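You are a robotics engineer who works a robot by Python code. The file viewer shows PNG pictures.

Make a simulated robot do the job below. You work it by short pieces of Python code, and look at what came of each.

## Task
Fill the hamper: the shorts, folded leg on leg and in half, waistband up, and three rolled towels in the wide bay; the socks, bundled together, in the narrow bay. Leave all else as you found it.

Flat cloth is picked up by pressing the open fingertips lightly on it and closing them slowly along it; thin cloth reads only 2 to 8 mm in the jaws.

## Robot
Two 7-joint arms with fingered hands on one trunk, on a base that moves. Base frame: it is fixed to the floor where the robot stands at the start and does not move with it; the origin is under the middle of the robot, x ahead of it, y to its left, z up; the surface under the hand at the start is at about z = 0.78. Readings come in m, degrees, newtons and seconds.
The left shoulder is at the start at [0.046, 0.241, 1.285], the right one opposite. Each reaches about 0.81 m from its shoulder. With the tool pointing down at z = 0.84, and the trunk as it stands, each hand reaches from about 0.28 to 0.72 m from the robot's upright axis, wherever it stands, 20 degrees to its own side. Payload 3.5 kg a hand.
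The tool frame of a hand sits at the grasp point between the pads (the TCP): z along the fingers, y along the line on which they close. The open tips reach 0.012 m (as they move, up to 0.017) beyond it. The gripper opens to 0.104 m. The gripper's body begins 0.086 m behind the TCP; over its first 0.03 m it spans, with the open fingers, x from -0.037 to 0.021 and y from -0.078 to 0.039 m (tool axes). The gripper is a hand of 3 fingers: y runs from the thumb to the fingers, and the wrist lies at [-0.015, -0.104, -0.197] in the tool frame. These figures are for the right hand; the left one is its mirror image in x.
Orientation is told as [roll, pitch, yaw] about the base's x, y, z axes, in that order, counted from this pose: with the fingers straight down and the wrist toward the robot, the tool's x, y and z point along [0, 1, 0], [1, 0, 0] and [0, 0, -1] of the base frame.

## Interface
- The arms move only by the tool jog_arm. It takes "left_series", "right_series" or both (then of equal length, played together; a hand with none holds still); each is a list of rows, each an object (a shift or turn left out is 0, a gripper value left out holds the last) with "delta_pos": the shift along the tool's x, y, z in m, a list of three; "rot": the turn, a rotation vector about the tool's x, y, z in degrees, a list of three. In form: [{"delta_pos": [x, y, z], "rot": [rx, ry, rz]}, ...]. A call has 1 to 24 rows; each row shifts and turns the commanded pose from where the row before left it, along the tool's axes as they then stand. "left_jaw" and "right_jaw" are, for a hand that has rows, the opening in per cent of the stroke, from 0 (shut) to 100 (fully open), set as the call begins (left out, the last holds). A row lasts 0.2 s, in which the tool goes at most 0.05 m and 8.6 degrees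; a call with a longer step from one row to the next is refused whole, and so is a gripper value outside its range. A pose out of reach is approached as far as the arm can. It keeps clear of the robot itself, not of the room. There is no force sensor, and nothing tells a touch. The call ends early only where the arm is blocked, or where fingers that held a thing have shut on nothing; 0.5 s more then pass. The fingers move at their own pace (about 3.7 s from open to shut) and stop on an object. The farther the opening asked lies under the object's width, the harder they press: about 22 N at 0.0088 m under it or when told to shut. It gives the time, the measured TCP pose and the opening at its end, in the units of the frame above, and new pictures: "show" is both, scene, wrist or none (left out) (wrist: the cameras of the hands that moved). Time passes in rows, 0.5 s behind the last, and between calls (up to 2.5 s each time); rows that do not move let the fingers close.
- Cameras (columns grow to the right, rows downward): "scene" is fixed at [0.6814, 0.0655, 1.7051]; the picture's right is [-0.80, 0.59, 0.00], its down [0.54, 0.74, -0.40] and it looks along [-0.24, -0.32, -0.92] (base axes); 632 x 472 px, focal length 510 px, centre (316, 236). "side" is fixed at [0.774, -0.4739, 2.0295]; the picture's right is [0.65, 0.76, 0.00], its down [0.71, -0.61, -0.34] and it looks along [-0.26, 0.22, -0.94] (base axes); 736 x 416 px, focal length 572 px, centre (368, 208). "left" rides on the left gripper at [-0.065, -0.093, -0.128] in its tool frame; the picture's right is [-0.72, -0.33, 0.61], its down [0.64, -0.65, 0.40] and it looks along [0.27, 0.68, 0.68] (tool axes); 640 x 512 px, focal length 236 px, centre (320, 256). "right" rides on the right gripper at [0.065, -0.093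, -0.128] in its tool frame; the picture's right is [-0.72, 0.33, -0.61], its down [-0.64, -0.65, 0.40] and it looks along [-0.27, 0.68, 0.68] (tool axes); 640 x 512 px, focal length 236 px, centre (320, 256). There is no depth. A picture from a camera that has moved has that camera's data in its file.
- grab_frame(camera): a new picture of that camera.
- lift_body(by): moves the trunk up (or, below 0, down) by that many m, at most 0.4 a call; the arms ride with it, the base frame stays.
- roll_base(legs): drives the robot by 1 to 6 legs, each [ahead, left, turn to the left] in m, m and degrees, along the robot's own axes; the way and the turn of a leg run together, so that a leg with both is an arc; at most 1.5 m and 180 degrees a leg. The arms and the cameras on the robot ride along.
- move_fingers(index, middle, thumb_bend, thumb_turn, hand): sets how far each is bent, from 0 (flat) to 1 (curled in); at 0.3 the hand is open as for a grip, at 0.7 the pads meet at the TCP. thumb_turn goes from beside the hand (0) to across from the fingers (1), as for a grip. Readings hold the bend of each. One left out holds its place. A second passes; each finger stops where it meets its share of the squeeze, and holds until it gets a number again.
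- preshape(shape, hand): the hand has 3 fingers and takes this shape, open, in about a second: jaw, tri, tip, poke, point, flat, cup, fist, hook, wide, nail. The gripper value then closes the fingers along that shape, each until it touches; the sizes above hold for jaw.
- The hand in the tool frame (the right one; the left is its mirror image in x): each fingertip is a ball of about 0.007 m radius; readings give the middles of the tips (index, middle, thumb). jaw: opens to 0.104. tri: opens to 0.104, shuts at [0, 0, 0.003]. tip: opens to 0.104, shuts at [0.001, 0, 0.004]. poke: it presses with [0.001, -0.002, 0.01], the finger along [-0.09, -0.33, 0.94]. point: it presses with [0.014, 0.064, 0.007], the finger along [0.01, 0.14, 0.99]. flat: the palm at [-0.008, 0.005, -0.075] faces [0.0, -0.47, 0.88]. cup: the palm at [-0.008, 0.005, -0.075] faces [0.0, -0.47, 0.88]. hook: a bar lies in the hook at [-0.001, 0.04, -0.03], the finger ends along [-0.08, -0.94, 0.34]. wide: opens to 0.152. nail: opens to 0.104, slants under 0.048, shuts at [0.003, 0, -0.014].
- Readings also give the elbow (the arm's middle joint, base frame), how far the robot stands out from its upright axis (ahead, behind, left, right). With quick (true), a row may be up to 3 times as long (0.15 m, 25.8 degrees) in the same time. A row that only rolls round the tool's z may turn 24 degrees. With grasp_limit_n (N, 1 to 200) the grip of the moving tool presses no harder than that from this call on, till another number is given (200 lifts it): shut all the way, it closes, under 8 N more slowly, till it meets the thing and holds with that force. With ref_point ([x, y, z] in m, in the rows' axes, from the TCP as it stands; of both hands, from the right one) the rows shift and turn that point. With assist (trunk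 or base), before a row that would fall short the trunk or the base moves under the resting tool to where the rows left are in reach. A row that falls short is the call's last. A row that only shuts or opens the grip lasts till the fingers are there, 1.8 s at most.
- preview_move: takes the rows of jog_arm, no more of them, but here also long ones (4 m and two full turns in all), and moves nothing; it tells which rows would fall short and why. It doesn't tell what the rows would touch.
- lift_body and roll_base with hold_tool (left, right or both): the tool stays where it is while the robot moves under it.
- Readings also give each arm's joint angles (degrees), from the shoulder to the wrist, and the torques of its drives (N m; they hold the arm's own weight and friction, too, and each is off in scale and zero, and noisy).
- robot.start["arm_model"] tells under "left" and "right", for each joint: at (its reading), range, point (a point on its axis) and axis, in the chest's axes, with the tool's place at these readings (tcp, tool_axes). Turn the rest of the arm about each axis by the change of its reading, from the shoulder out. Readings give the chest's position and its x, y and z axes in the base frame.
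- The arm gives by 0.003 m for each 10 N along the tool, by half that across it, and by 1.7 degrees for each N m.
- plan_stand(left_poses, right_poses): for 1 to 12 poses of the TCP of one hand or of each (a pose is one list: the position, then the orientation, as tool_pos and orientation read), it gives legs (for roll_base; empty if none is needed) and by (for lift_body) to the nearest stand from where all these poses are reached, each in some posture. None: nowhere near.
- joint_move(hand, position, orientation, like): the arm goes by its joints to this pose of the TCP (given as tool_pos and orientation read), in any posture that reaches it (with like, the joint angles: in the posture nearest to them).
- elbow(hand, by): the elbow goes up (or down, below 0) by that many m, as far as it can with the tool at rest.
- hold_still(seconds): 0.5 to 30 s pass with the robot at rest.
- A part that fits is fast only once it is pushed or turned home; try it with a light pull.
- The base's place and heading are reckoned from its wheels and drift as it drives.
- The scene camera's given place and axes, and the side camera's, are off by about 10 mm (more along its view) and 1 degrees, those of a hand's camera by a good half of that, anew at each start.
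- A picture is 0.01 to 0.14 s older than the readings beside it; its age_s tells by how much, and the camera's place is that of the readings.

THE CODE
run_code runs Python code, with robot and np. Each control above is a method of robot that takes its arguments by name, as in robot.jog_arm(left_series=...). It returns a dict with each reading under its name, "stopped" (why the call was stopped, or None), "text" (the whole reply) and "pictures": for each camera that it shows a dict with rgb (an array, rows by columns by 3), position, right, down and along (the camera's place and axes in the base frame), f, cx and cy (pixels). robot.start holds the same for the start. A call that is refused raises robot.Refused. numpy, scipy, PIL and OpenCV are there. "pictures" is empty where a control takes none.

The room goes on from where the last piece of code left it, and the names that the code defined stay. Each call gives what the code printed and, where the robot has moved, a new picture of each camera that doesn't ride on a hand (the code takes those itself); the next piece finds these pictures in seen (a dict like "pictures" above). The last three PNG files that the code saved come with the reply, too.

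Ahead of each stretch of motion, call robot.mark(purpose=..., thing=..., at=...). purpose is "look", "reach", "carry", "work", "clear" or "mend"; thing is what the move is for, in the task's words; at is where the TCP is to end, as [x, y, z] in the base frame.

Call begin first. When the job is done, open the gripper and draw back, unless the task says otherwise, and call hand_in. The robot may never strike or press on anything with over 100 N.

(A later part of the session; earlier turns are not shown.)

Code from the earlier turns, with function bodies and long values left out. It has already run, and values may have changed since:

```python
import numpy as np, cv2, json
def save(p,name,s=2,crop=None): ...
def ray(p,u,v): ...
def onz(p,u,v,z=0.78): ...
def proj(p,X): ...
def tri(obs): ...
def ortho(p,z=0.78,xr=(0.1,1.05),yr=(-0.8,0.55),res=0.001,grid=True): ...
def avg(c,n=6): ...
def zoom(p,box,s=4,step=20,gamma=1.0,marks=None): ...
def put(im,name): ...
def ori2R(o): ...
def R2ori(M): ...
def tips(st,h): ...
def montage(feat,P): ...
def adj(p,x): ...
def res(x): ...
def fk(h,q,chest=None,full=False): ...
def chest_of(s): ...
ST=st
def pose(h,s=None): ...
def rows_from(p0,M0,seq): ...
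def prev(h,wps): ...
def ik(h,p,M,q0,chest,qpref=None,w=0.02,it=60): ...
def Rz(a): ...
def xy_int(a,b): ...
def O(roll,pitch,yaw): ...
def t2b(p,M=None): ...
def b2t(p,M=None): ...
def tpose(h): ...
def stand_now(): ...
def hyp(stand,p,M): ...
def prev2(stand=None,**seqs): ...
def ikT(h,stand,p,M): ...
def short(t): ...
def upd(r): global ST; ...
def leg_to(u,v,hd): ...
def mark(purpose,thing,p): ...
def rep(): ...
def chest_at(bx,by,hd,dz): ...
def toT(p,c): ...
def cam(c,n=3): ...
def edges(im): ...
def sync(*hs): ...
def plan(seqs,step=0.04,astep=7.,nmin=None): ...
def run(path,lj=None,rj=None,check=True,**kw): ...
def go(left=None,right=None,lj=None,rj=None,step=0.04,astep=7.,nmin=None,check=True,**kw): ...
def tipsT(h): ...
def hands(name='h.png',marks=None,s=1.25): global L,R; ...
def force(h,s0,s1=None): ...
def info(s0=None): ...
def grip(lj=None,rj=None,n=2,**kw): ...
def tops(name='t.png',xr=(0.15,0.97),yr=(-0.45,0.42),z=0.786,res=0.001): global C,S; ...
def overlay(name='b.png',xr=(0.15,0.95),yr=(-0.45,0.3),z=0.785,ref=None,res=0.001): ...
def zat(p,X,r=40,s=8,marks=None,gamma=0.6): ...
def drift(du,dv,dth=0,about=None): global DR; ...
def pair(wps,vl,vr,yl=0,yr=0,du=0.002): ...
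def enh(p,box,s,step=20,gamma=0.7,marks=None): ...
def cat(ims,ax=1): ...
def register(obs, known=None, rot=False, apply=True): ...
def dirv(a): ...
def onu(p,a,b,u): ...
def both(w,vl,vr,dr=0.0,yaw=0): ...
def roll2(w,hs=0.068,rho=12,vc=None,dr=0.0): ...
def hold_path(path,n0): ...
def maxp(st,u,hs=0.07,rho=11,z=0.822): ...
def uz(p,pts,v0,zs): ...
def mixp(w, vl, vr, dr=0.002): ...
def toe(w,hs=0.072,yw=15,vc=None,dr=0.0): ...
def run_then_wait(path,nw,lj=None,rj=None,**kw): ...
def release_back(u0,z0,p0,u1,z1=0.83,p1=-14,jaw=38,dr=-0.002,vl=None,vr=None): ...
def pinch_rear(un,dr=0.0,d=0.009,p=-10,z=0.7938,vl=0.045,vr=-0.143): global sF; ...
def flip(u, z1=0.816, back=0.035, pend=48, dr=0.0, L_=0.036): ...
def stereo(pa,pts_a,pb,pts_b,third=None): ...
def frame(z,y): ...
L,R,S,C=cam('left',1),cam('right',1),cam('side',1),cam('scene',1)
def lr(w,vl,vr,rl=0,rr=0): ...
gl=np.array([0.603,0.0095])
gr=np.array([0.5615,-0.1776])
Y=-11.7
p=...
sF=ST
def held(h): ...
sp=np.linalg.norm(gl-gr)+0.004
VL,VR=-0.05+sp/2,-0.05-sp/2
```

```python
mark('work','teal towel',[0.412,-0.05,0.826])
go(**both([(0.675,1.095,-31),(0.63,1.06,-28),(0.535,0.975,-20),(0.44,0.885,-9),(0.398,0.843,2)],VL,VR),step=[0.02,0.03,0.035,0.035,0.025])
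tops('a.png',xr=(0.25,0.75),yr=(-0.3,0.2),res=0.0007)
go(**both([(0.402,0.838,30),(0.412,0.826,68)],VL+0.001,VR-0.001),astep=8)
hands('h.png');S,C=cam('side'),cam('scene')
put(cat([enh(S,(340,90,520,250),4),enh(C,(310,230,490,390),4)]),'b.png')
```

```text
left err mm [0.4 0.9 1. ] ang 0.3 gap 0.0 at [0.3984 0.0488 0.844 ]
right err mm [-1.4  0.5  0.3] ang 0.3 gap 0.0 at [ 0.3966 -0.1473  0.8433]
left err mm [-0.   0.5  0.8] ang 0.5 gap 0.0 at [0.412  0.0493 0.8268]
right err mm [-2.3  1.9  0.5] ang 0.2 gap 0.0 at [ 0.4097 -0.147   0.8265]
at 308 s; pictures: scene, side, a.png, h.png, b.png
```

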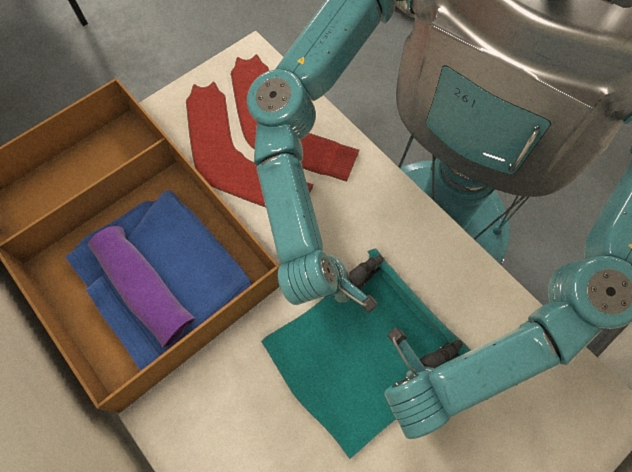

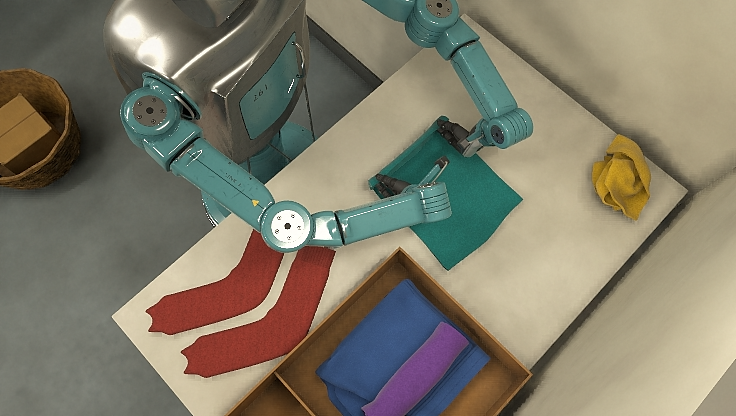

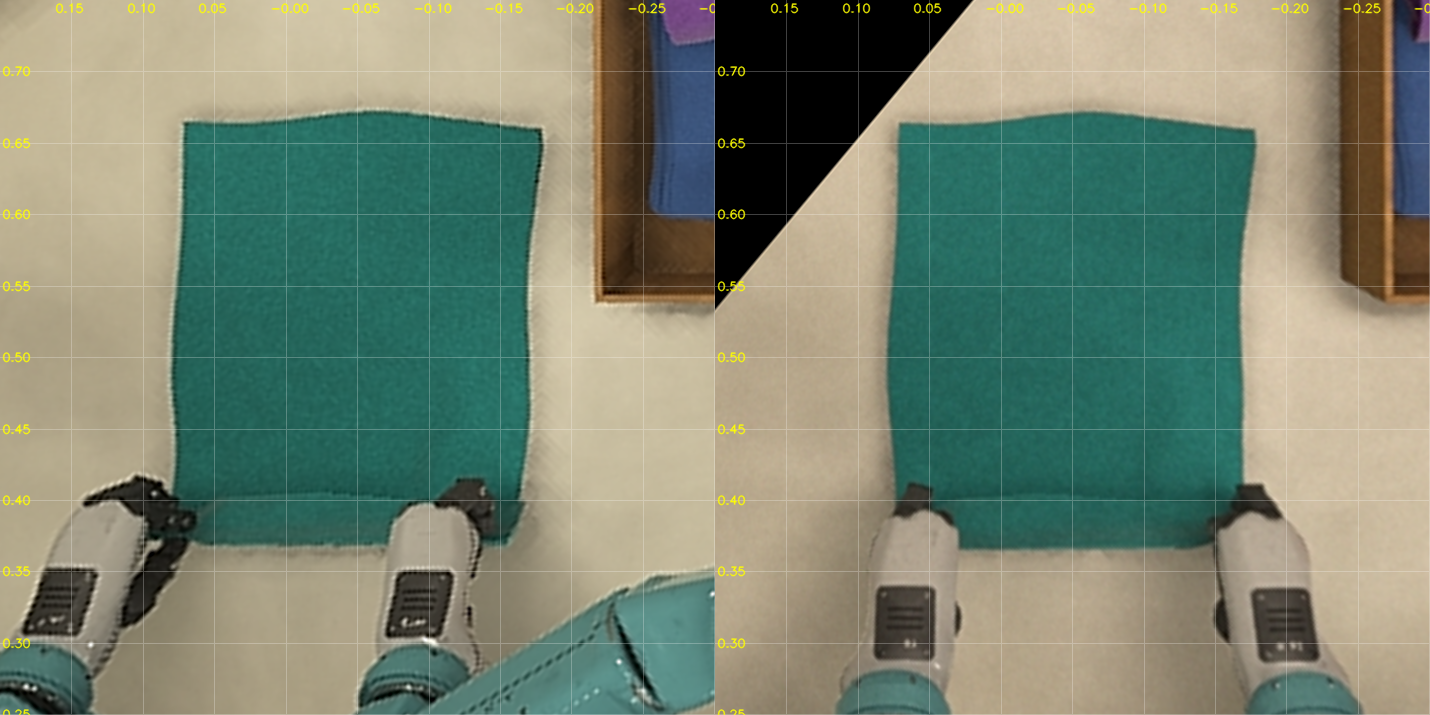

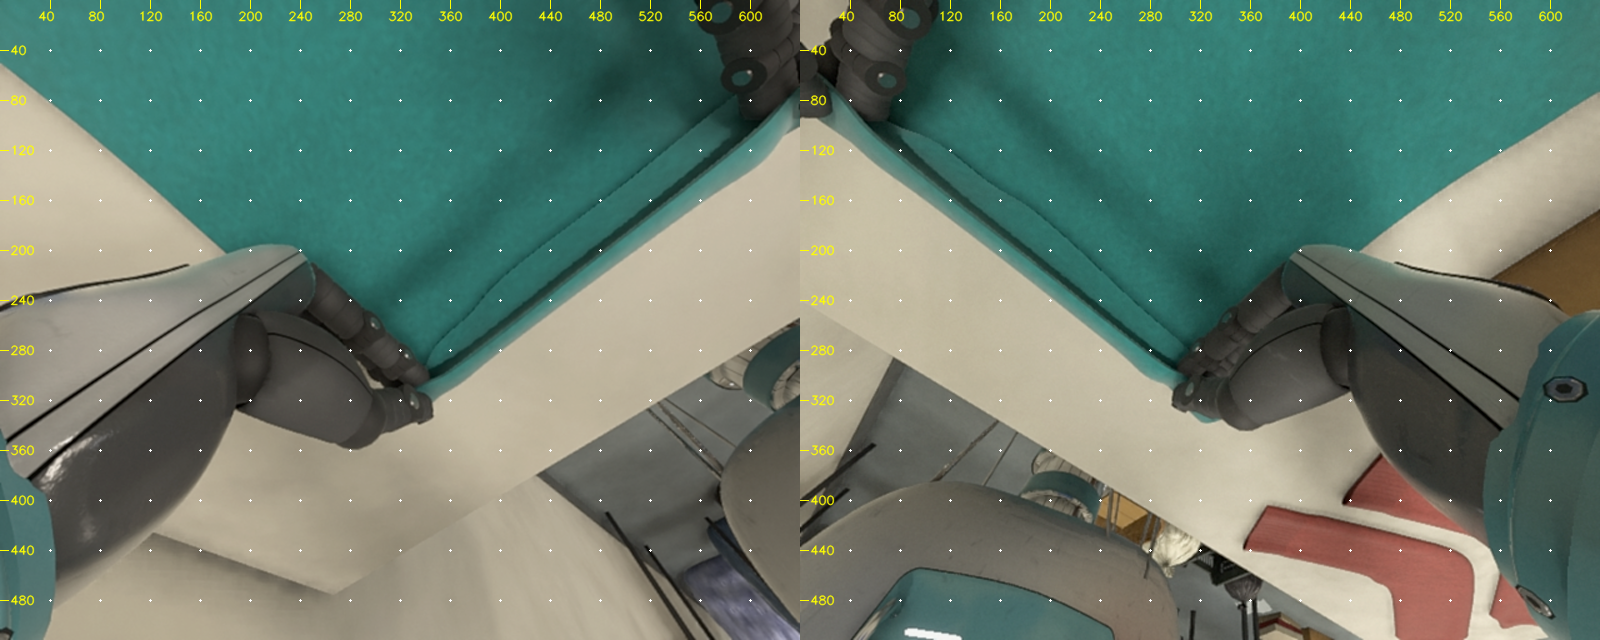

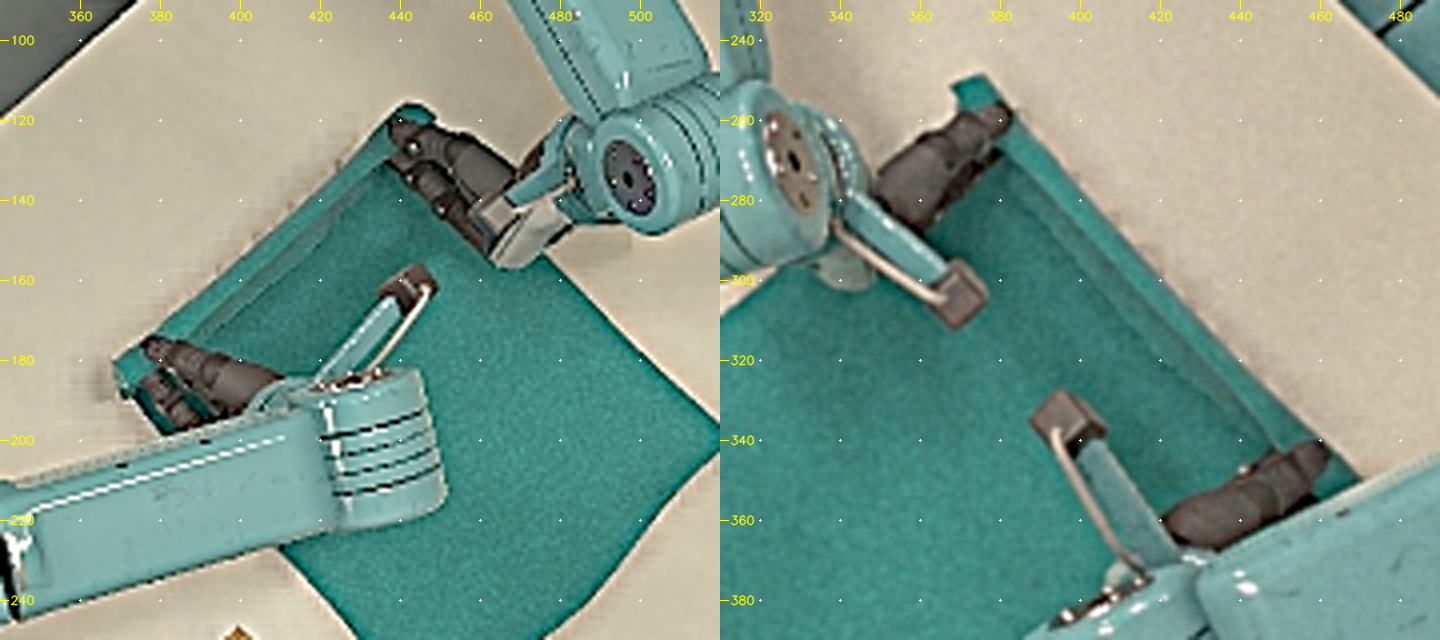

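```python
VL,VR=0.0475,-0.1475
mark('work','teal towel',[0.446,-0.05,0.811])
go(**both([(0.415,0.816,68),(0.427,0.812,63),(0.446,0.8108,49)],VL,VR,dr=0.002),step=0.008)
tops('a.png',xr=(0.3,0.7),yr=(-0.25,0.15),res=0.0006)
mark('work','teal towel',[0.418,-0.05,0.83])
release_back(0.446,0.8108,49,0.416,z1=0.83,p1=-12,jaw=36,dr=0.002,vl=0.045,vr=-0.143)
hands('h.png');tops('t.png',xr=(0.3,0.7),yr=(-0.25,0.15),res=0.0006)
```

```text
left err mm [0.1 1.6 0.7] ang 0.3 gap 0.0 at [0.4461 0.0491 0.8115]
right err mm [-0.2  1.5  0.1] ang 0.2 gap 0.0 at [ 0.4478 -0.146   0.8109]
left err mm [-0.3  0.8  0.7] ang 0.4 gap 0.0376 at [0.4157 0.0458 0.8307]
right err mm [-0.6 -0.1 -0. ] ang 0.3 gap 0.037 at [ 0.4174 -0.1431  0.83  ]
at 312 s; pictures: scene, side, a.png, h.png, t.png
```

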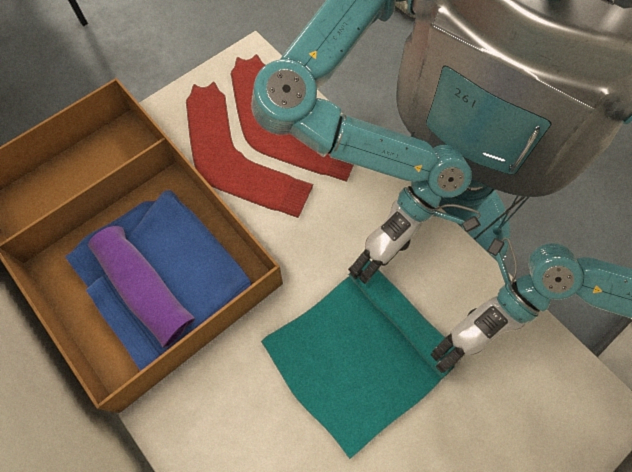

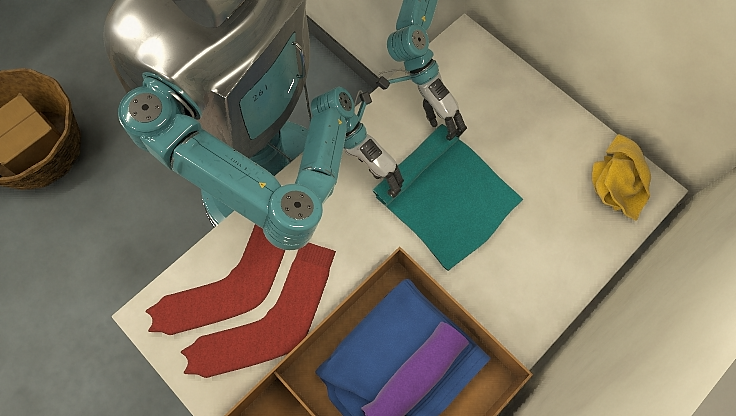

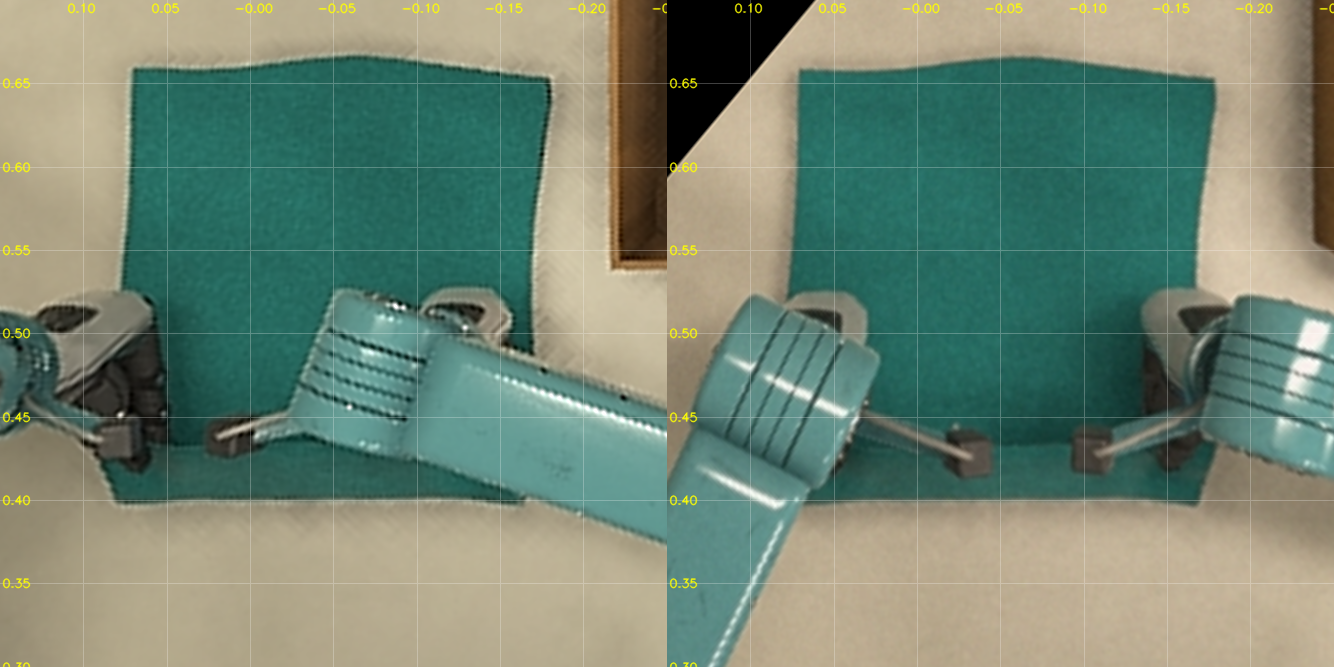

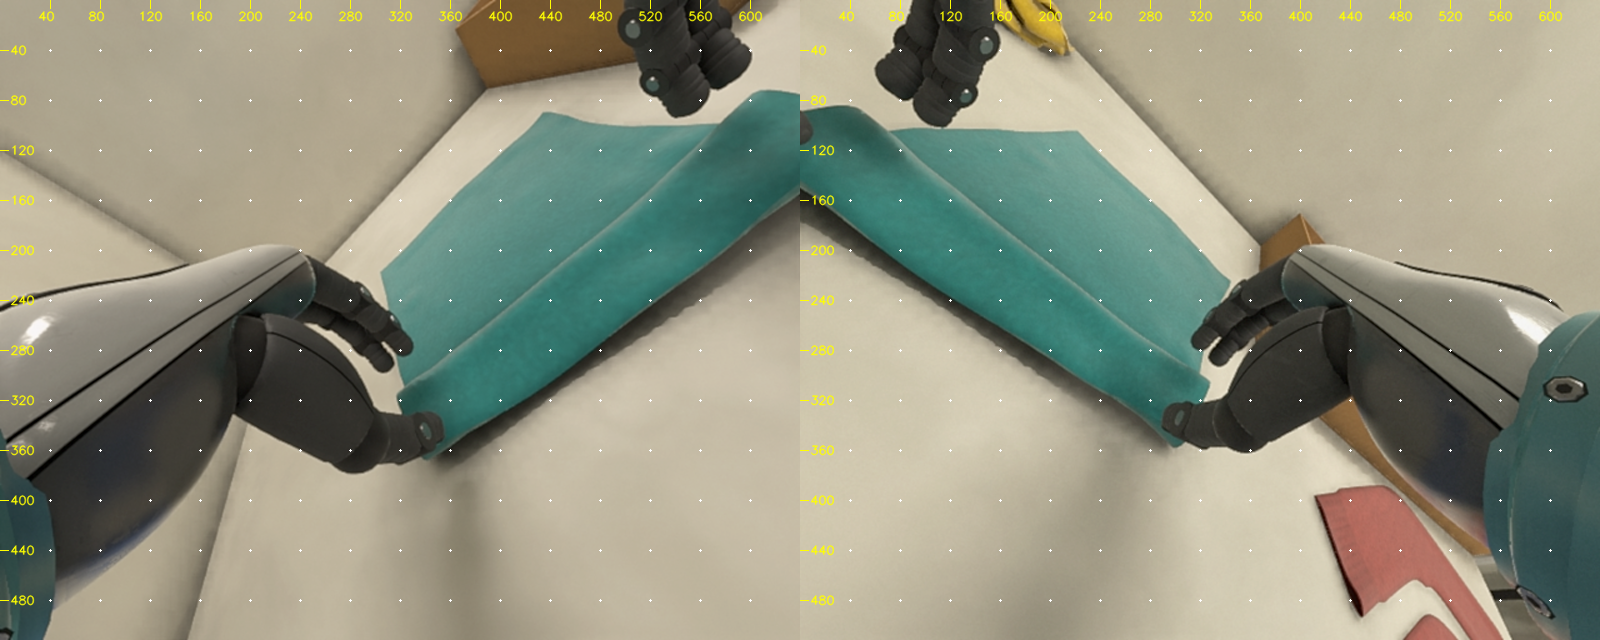

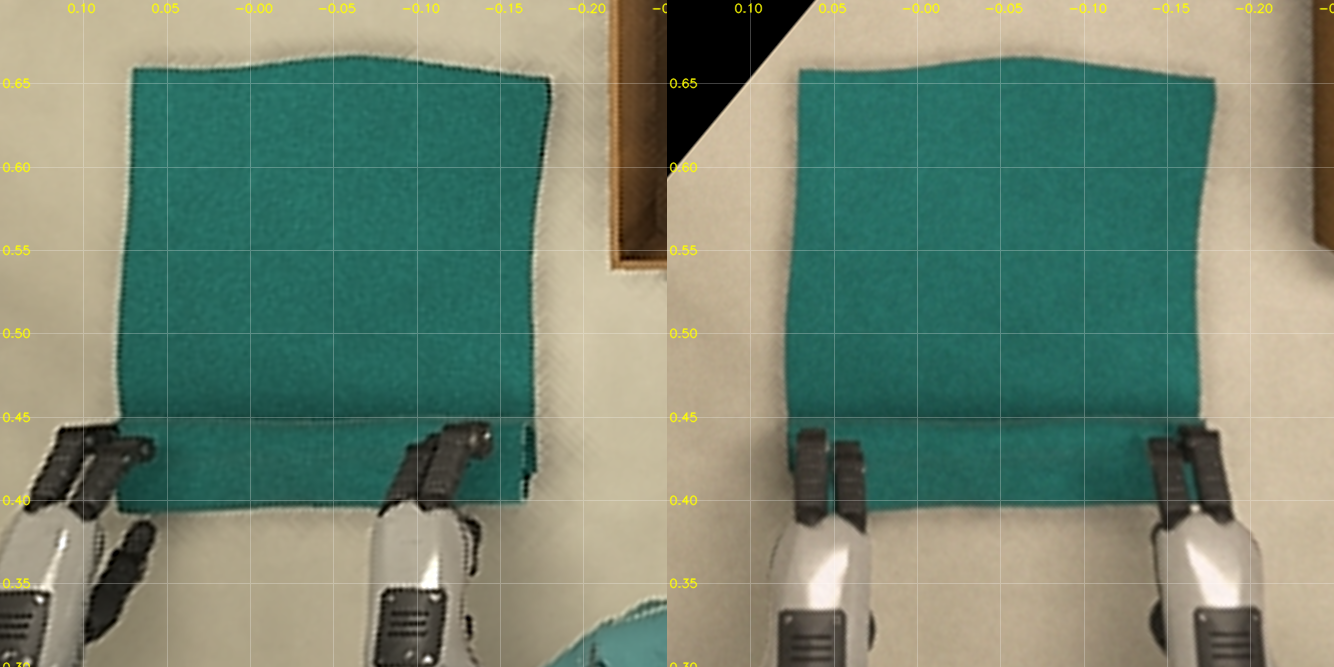

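```python
def cycle(thing,un,uf,dr=0.0,d=0.007,p=-10,z=0.7938,vl=0.045,vr=-0.143,back=0.0,Lc=0.037,ze=0.813,zt=0.831,zh=0.832,jaw=38,pn=-14,release=True):
    # un,uf: rear and front edge of the roll
    global VL,VR,sF
    u=un+d;mark('work',thing,[u,(vl+vr)/2,z]);sF=ST
    go(**both([(u,zh-0.012,p-1),(u,0.808,p-1),(u,z,p)],vl,vr,dr=dr),step=[0.02,0.02,0.007])
    grip(0,0,n=1);info(sF);hands('a.png')
    if min(held('left'),held('right'))<0.012: print('NOT HELD');return
    VL,VR=vl+0.0015,vr-0.0015
    b=u-back;h=uf-0.011-back;ue=h+Lc;mark('work',thing,[ue,(vl+vr)/2,ze])
    w=([(u-0.008,0.808,p),(b,0.817,-3)] if back else [(b+0.001,0.812,p+5)])+[(b+0.006,zt-0.006,10),(h,zt,28),(h+0.6*Lc,zt-0.005,43),(ue,ze,47)]
    go(**both(w,VL,VR,dr=dr/2),step=0.012,astep=8);info()
    tops('a.png',xr=(0.3,0.7),yr=(-0.25,0.15),res=0.0006)
    if release: release_back(ue,ze,47,ue-0.036,z1=zh,p1=pn,jaw=jaw,dr=dr/2,vl=vl,vr=vr)
    hands('h.png');tops('t.png',xr=(0.3,0.7),yr=(-0.25,0.15),res=0.0006)
    return ue
cycle('teal towel',0.395,0.451,dr=0.004)
```

```text
left err mm [-0.1  1.4  3.4] ang 0.6 gap 0.0378 at [0.4019 0.0464 0.7972]
right err mm [-0.6  0.8  3.5] ang 0.4 gap 0.0371 at [ 0.4054 -0.1422  0.7973]
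gaps 0.0 0.0006 dt 2.5 z 0.7989 0.7976
left tips [[-0.0072, 0.0047, 0.0042], [0.0107, 0.007, 0.0039], [-0.0001, -0.0105, 0.0027]] bend [0.7, 0.7, 0.68, 1.0] tipz [0.7887 0.7893 0.7873] F [2.4 0.4 5.6]
right tips [[0.0061, 0.0082, 0.0048], [-0.0107, 0.0101, 0.0015], [0.0015, -0.0084, 0.0026]] bend [0.67, 0.69, 0.7, 1.0] tipz [0.7874 0.791  0.7865] F [1.  0.1 6.4]
left err mm [-0.3  1.9  1. ] ang 0.1 gap 0.0 at [0.4767 0.0484 0.814 ]
right err mm [-0.6  0.7  0.4] ang 0.1 gap 0.0 at [ 0.4784 -0.1438  0.8134]
left tips [[-0.0065, 0.0015, 0.005], [0.0095, 0.0033, 0.0041], [-0.0002, -0.0133, 0.0046]] bend [0.7, 0.71, 0.69, 1.0] tipz [0.8025 0.8018 0.8136] F 
right tips [[0.007, 0.0076, 0.0053], [-0.011, 0.0091, 0.0019], [0.0017, -0.0079, 0.0044]] bend [0.68, 0.7, 0.7, 1.0] tipz [0.7972 0.7985 0.8092] F 
left err mm [-0.7  1.5  0.1] ang 0.3 gap 0.0391 at [0.4403 0.0465 0.8321]
right err mm [-0.2  0.1  0.7] ang 0.3 gap 0.039 at [ 0.4428 -0.1429  0.8327]
at 321 s; pictures: scene, side, a.png, h.png, t.png
```

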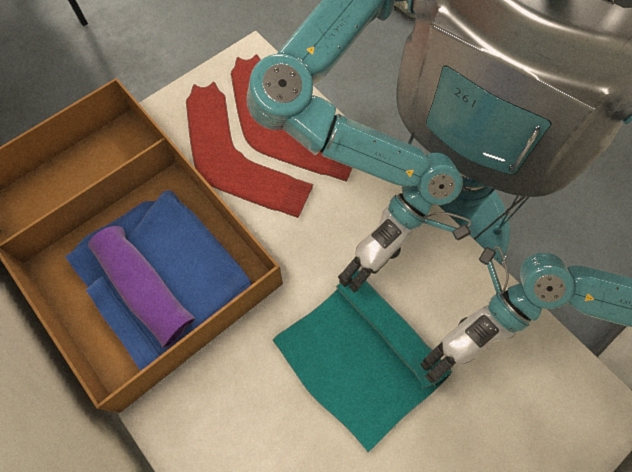

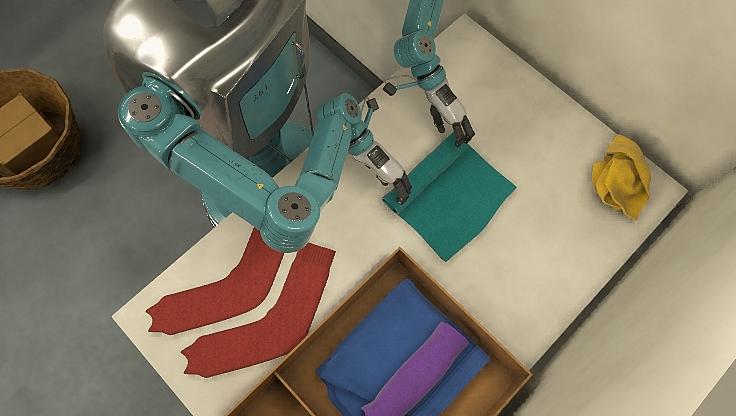

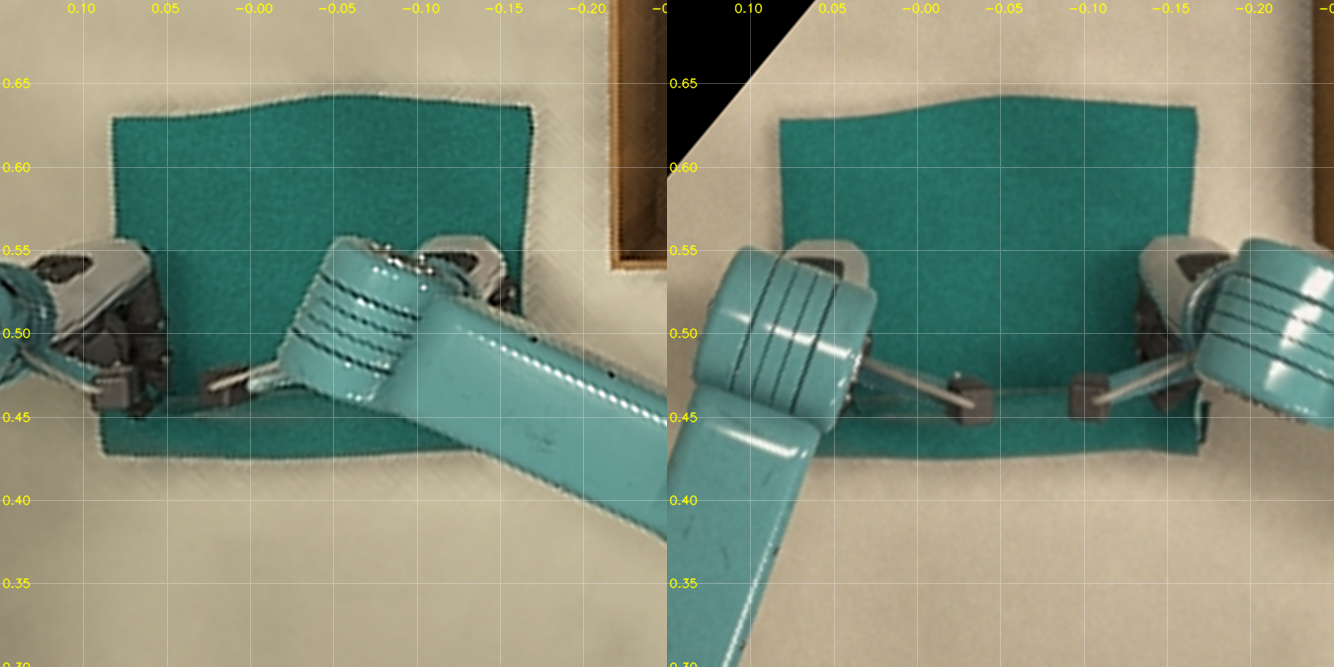

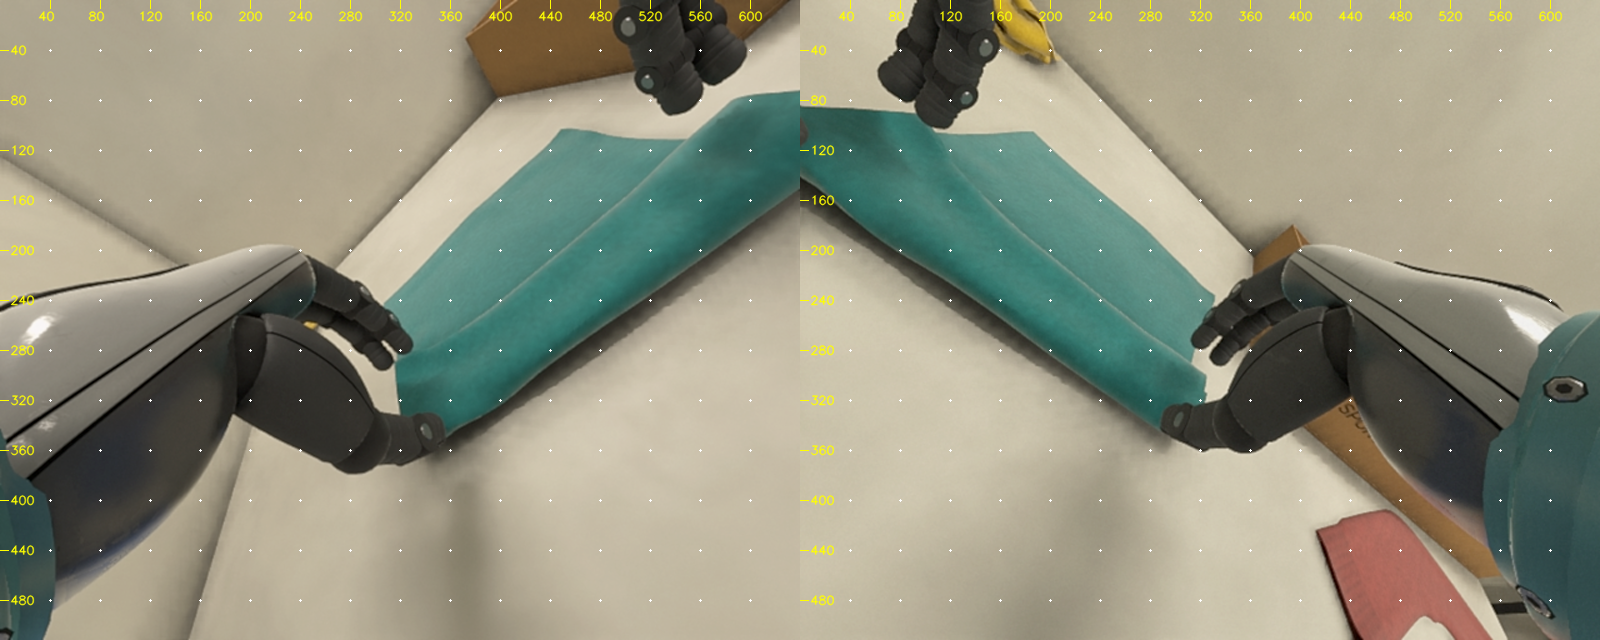

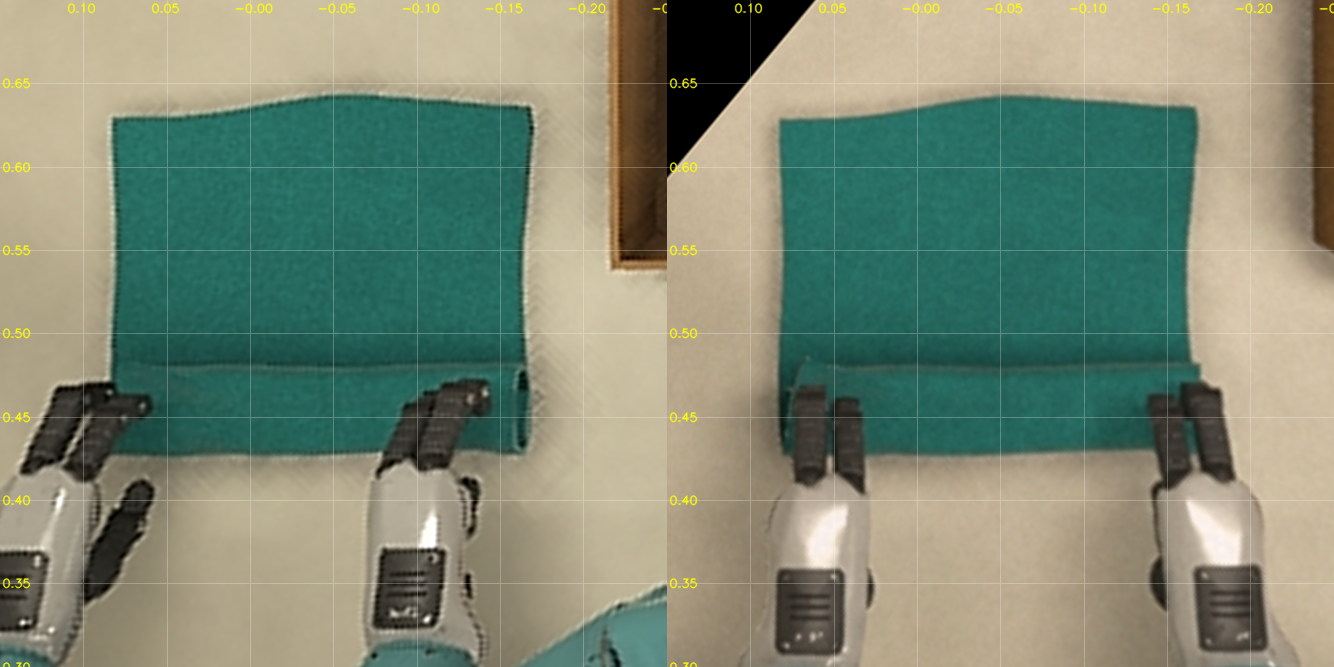

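```python
cycle('teal towel',0.430,0.484,dr=0.002,d=0.007,p=-15,z=0.795,back=0.035,Lc=0.038,ze=0.815,zt=0.833,zh=0.836,pn=-19)
```

```text
left err mm [-0.7  1.1  4.3] ang 0.3 gap 0.0397 at [0.4363 0.0461 0.7993]
right err mm [-1.5  0.9  4.3] ang 0.3 gap 0.0394 at [ 0.4375 -0.1421  0.7993]
gaps 0.0038 0.01 dt 2.4 z 0.8007 0.7993
left tips [[-0.0054, 0.0063, 0.0036], [0.01, 0.0106, 0.0031], [0.001, -0.0107, 0.0018]] bend [0.7, 0.68, 0.67, 1.0] tipz [0.792  0.7936 0.7891] F [ 0.6 -2.4  6.4]
right tips [[0.0068, 0.0126, 0.0042], [-0.0114, 0.0145, 0.0025], [0.0018, -0.006, 0.0013]] bend [0.65, 0.65, 0.68, 1.0] tipz [0.7917 0.7937 0.7894] F [2.5 0.7 6.7]
left err mm [-0.3  0.4  1.1] ang 0.2 gap 0.0 at [0.4757 0.0469 0.8161]
right err mm [-0.8  1.2  0.4] ang 0.5 gap 0.0042 at [ 0.4762 -0.1433  0.8154]
left tips [[-0.0058, 0.0031, 0.0035], [0.0109, 0.0049, 0.0032], [0.0009, -0.0117, 0.0029]] bend [0.7, 0.71, 0.68, 1.0] tipz [0.8045 0.8033 0.8157] F 
right tips [[0.0047, 0.0086, 0.004], [-0.0108, 0.0088, 0.0038], [0.0003, -0.009, 0.0037]] bend [0.69, 0.69, 0.68, 1.0] tipz [0.7994 0.7993 0.8125] F 
left err mm [-0.3  1.5  0.5] ang 0.3 gap 0.0406 at [0.4397 0.0465 0.8365]
right err mm [-0.2  0.3  0.4] ang 0.4 gap 0.039 at [ 0.4408 -0.1427  0.8364]
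at 331 s; pictures: scene, side, a.png, h.png, t.png
```

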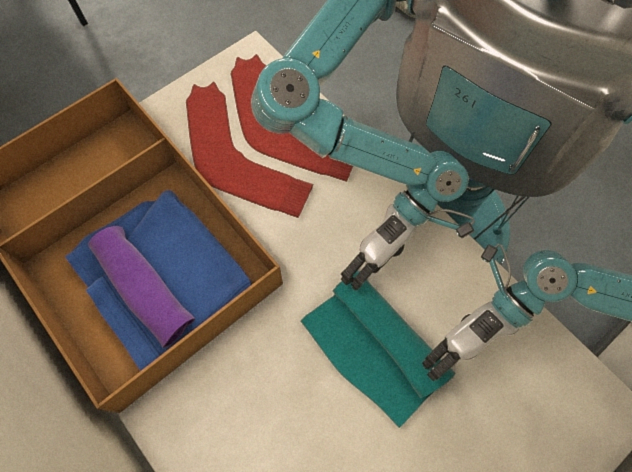

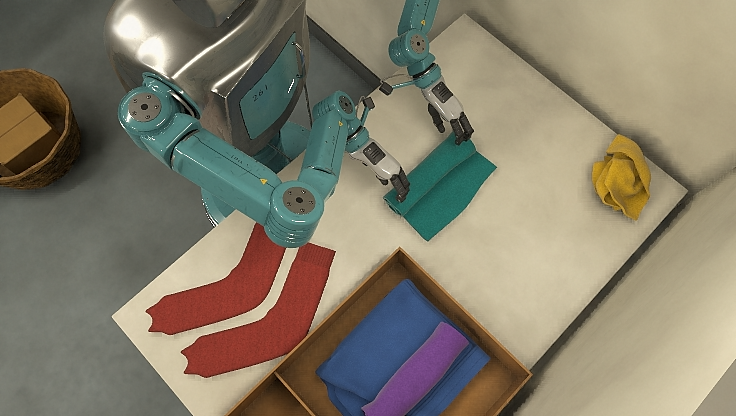

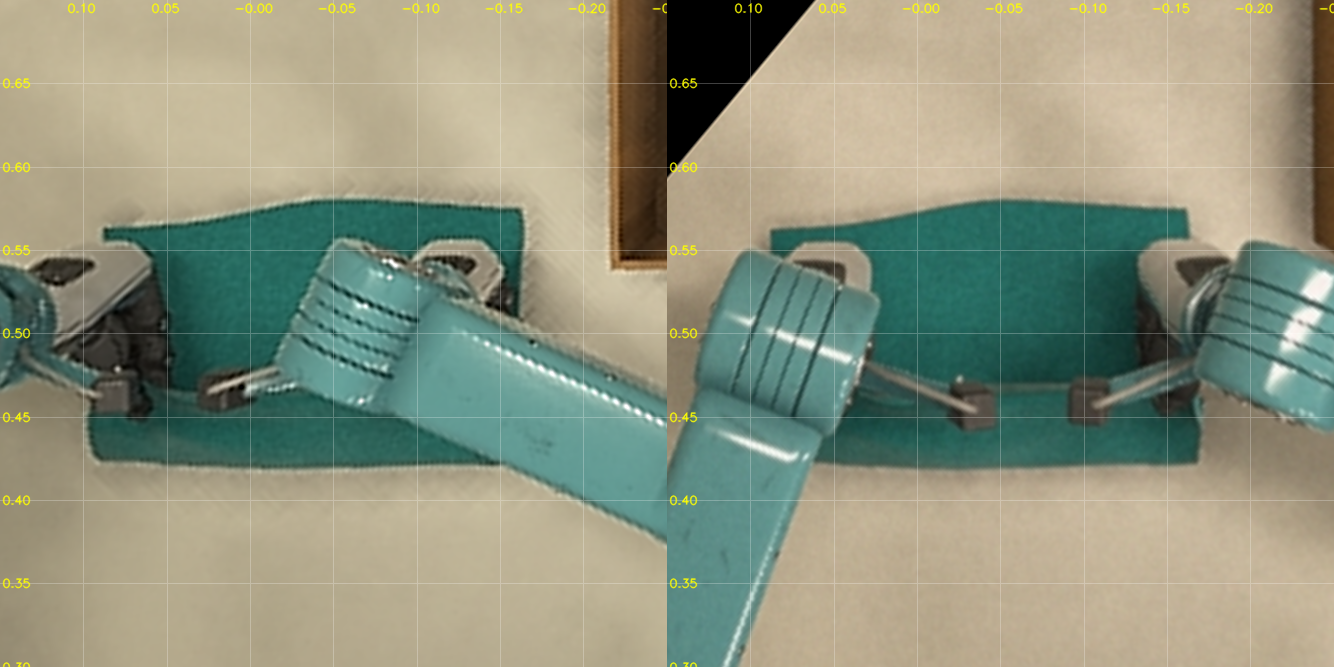

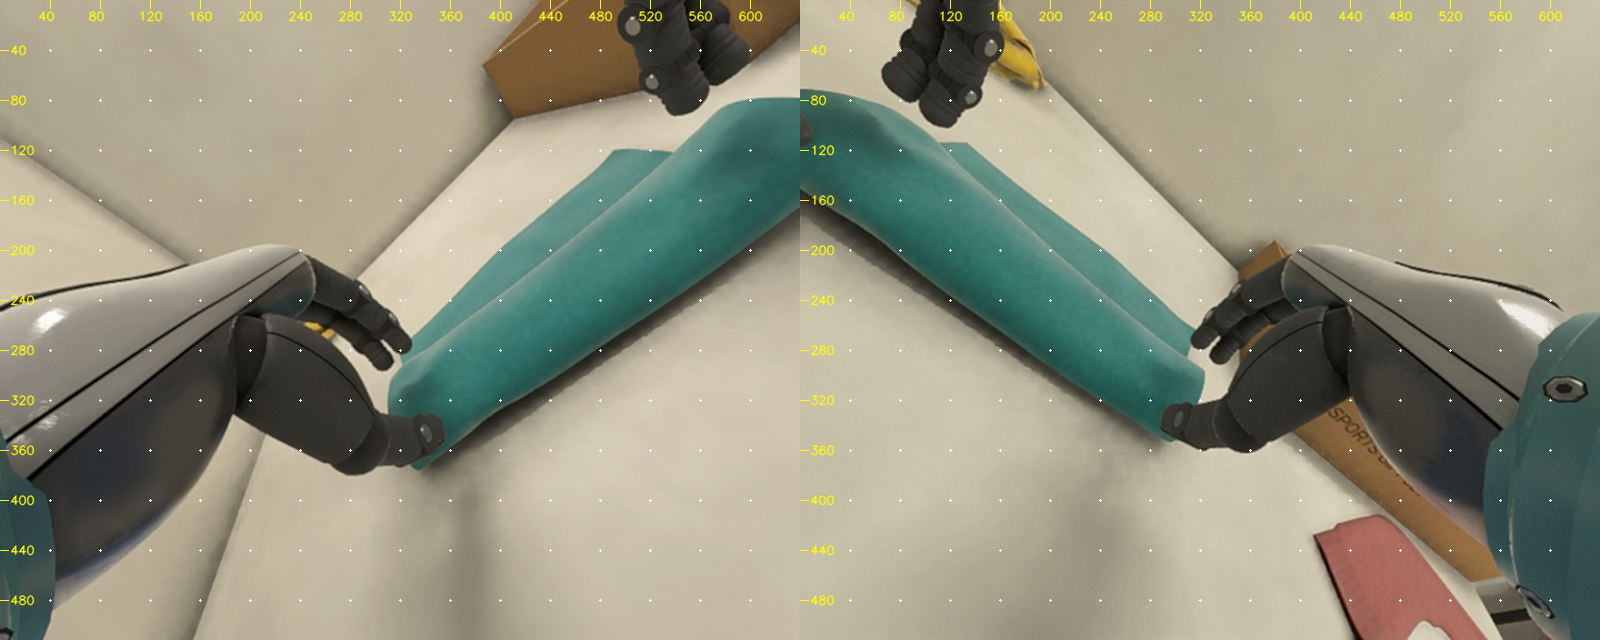

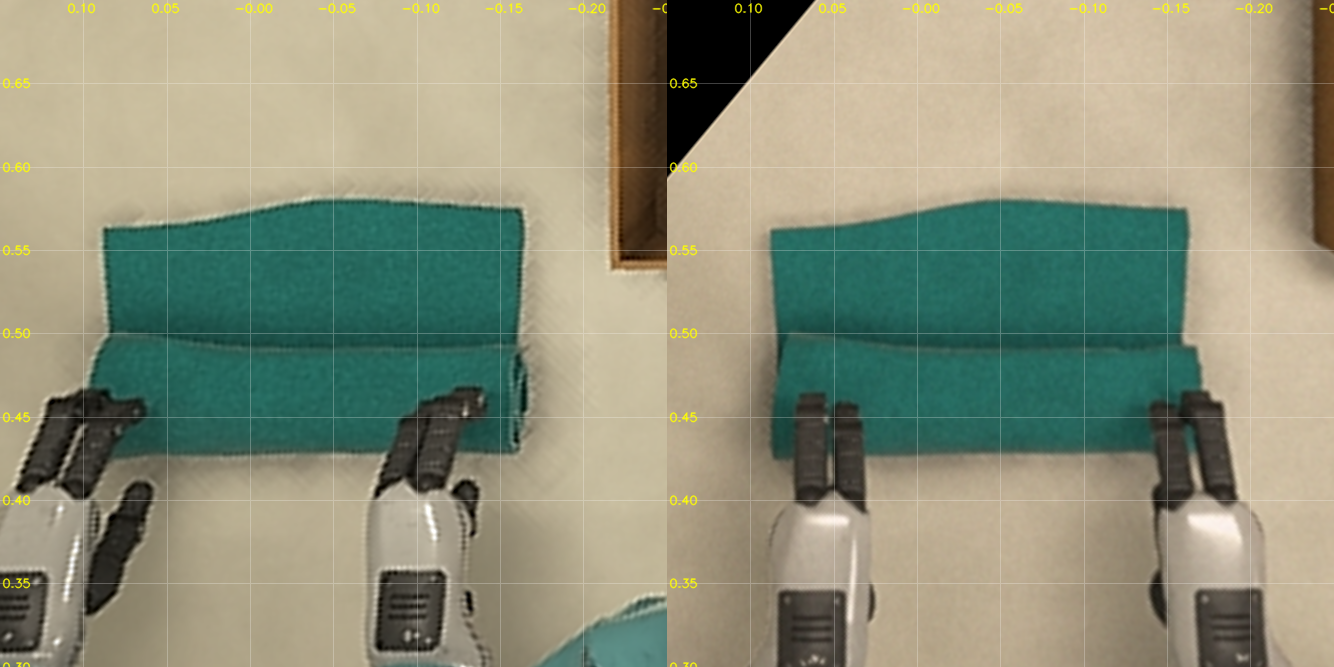

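```python
ue=cycle('teal towel',0.428,0.495,dr=0.003,d=0.007,p=-21,z=0.797,vl=0.052,vr=-0.136,back=0.03,Lc=0.042,ze=0.818,zt=0.838,zh=0.838,release=False)
```

```text
left err mm [-0.9  1.   4.6] ang 0.3 gap 0.0407 at [0.4341 0.053  0.8016]
right err mm [-1.8  1.   4.1] ang 0.2 gap 0.0394 at [ 0.4362 -0.135   0.8011]
gaps 0.001 0.0073 dt 3.0 z 0.8013 0.8001
left tips [[-0.0079, 0.0132, 0.0037], [0.0111, 0.0109, 0.0043], [-0.0014, -0.0038, 0.0029]] bend [0.65, 0.67, 0.7, 1.0] tipz [0.7957 0.7943 0.7902] F [ 1.7 -0.7  4.3]
right tips [[0.0069, 0.0101, 0.003], [-0.01, 0.0109, 0.0034], [0.0021, -0.0058, 0.0017]] bend [0.69, 0.68, 0.69, 1.0] tipz [0.794  0.7939 0.7894] F [0.8 0.8 3.9]
left err mm [-0.3  0.7  0.6] ang 0.3 gap 0.0005 at [0.4957 0.0542 0.8186]
right err mm [-0.8  0.3  0.5] ang 0.1 gap 0.0044 at [ 0.4967 -0.1372  0.8185]
left tips [[-0.0068, 0.0113, 0.0041], [0.0114, 0.0082, 0.0032], [-0.0008, -0.004, 0.0036]] bend [0.67, 0.7, 0.7, 1.0] tipz [0.8006 0.8034 0.8121] F 
right tips [[0.006, 0.0088, 0.0031], [-0.0108, 0.0068, 0.0022], [0.0018, -0.0066, 0.0007]] bend [0.7, 0.71, 0.7, 1.0] tipz [0.803  0.805  0.8158] F
at 338 s; pictures: scene, side, a.png, h.png, t.png
```

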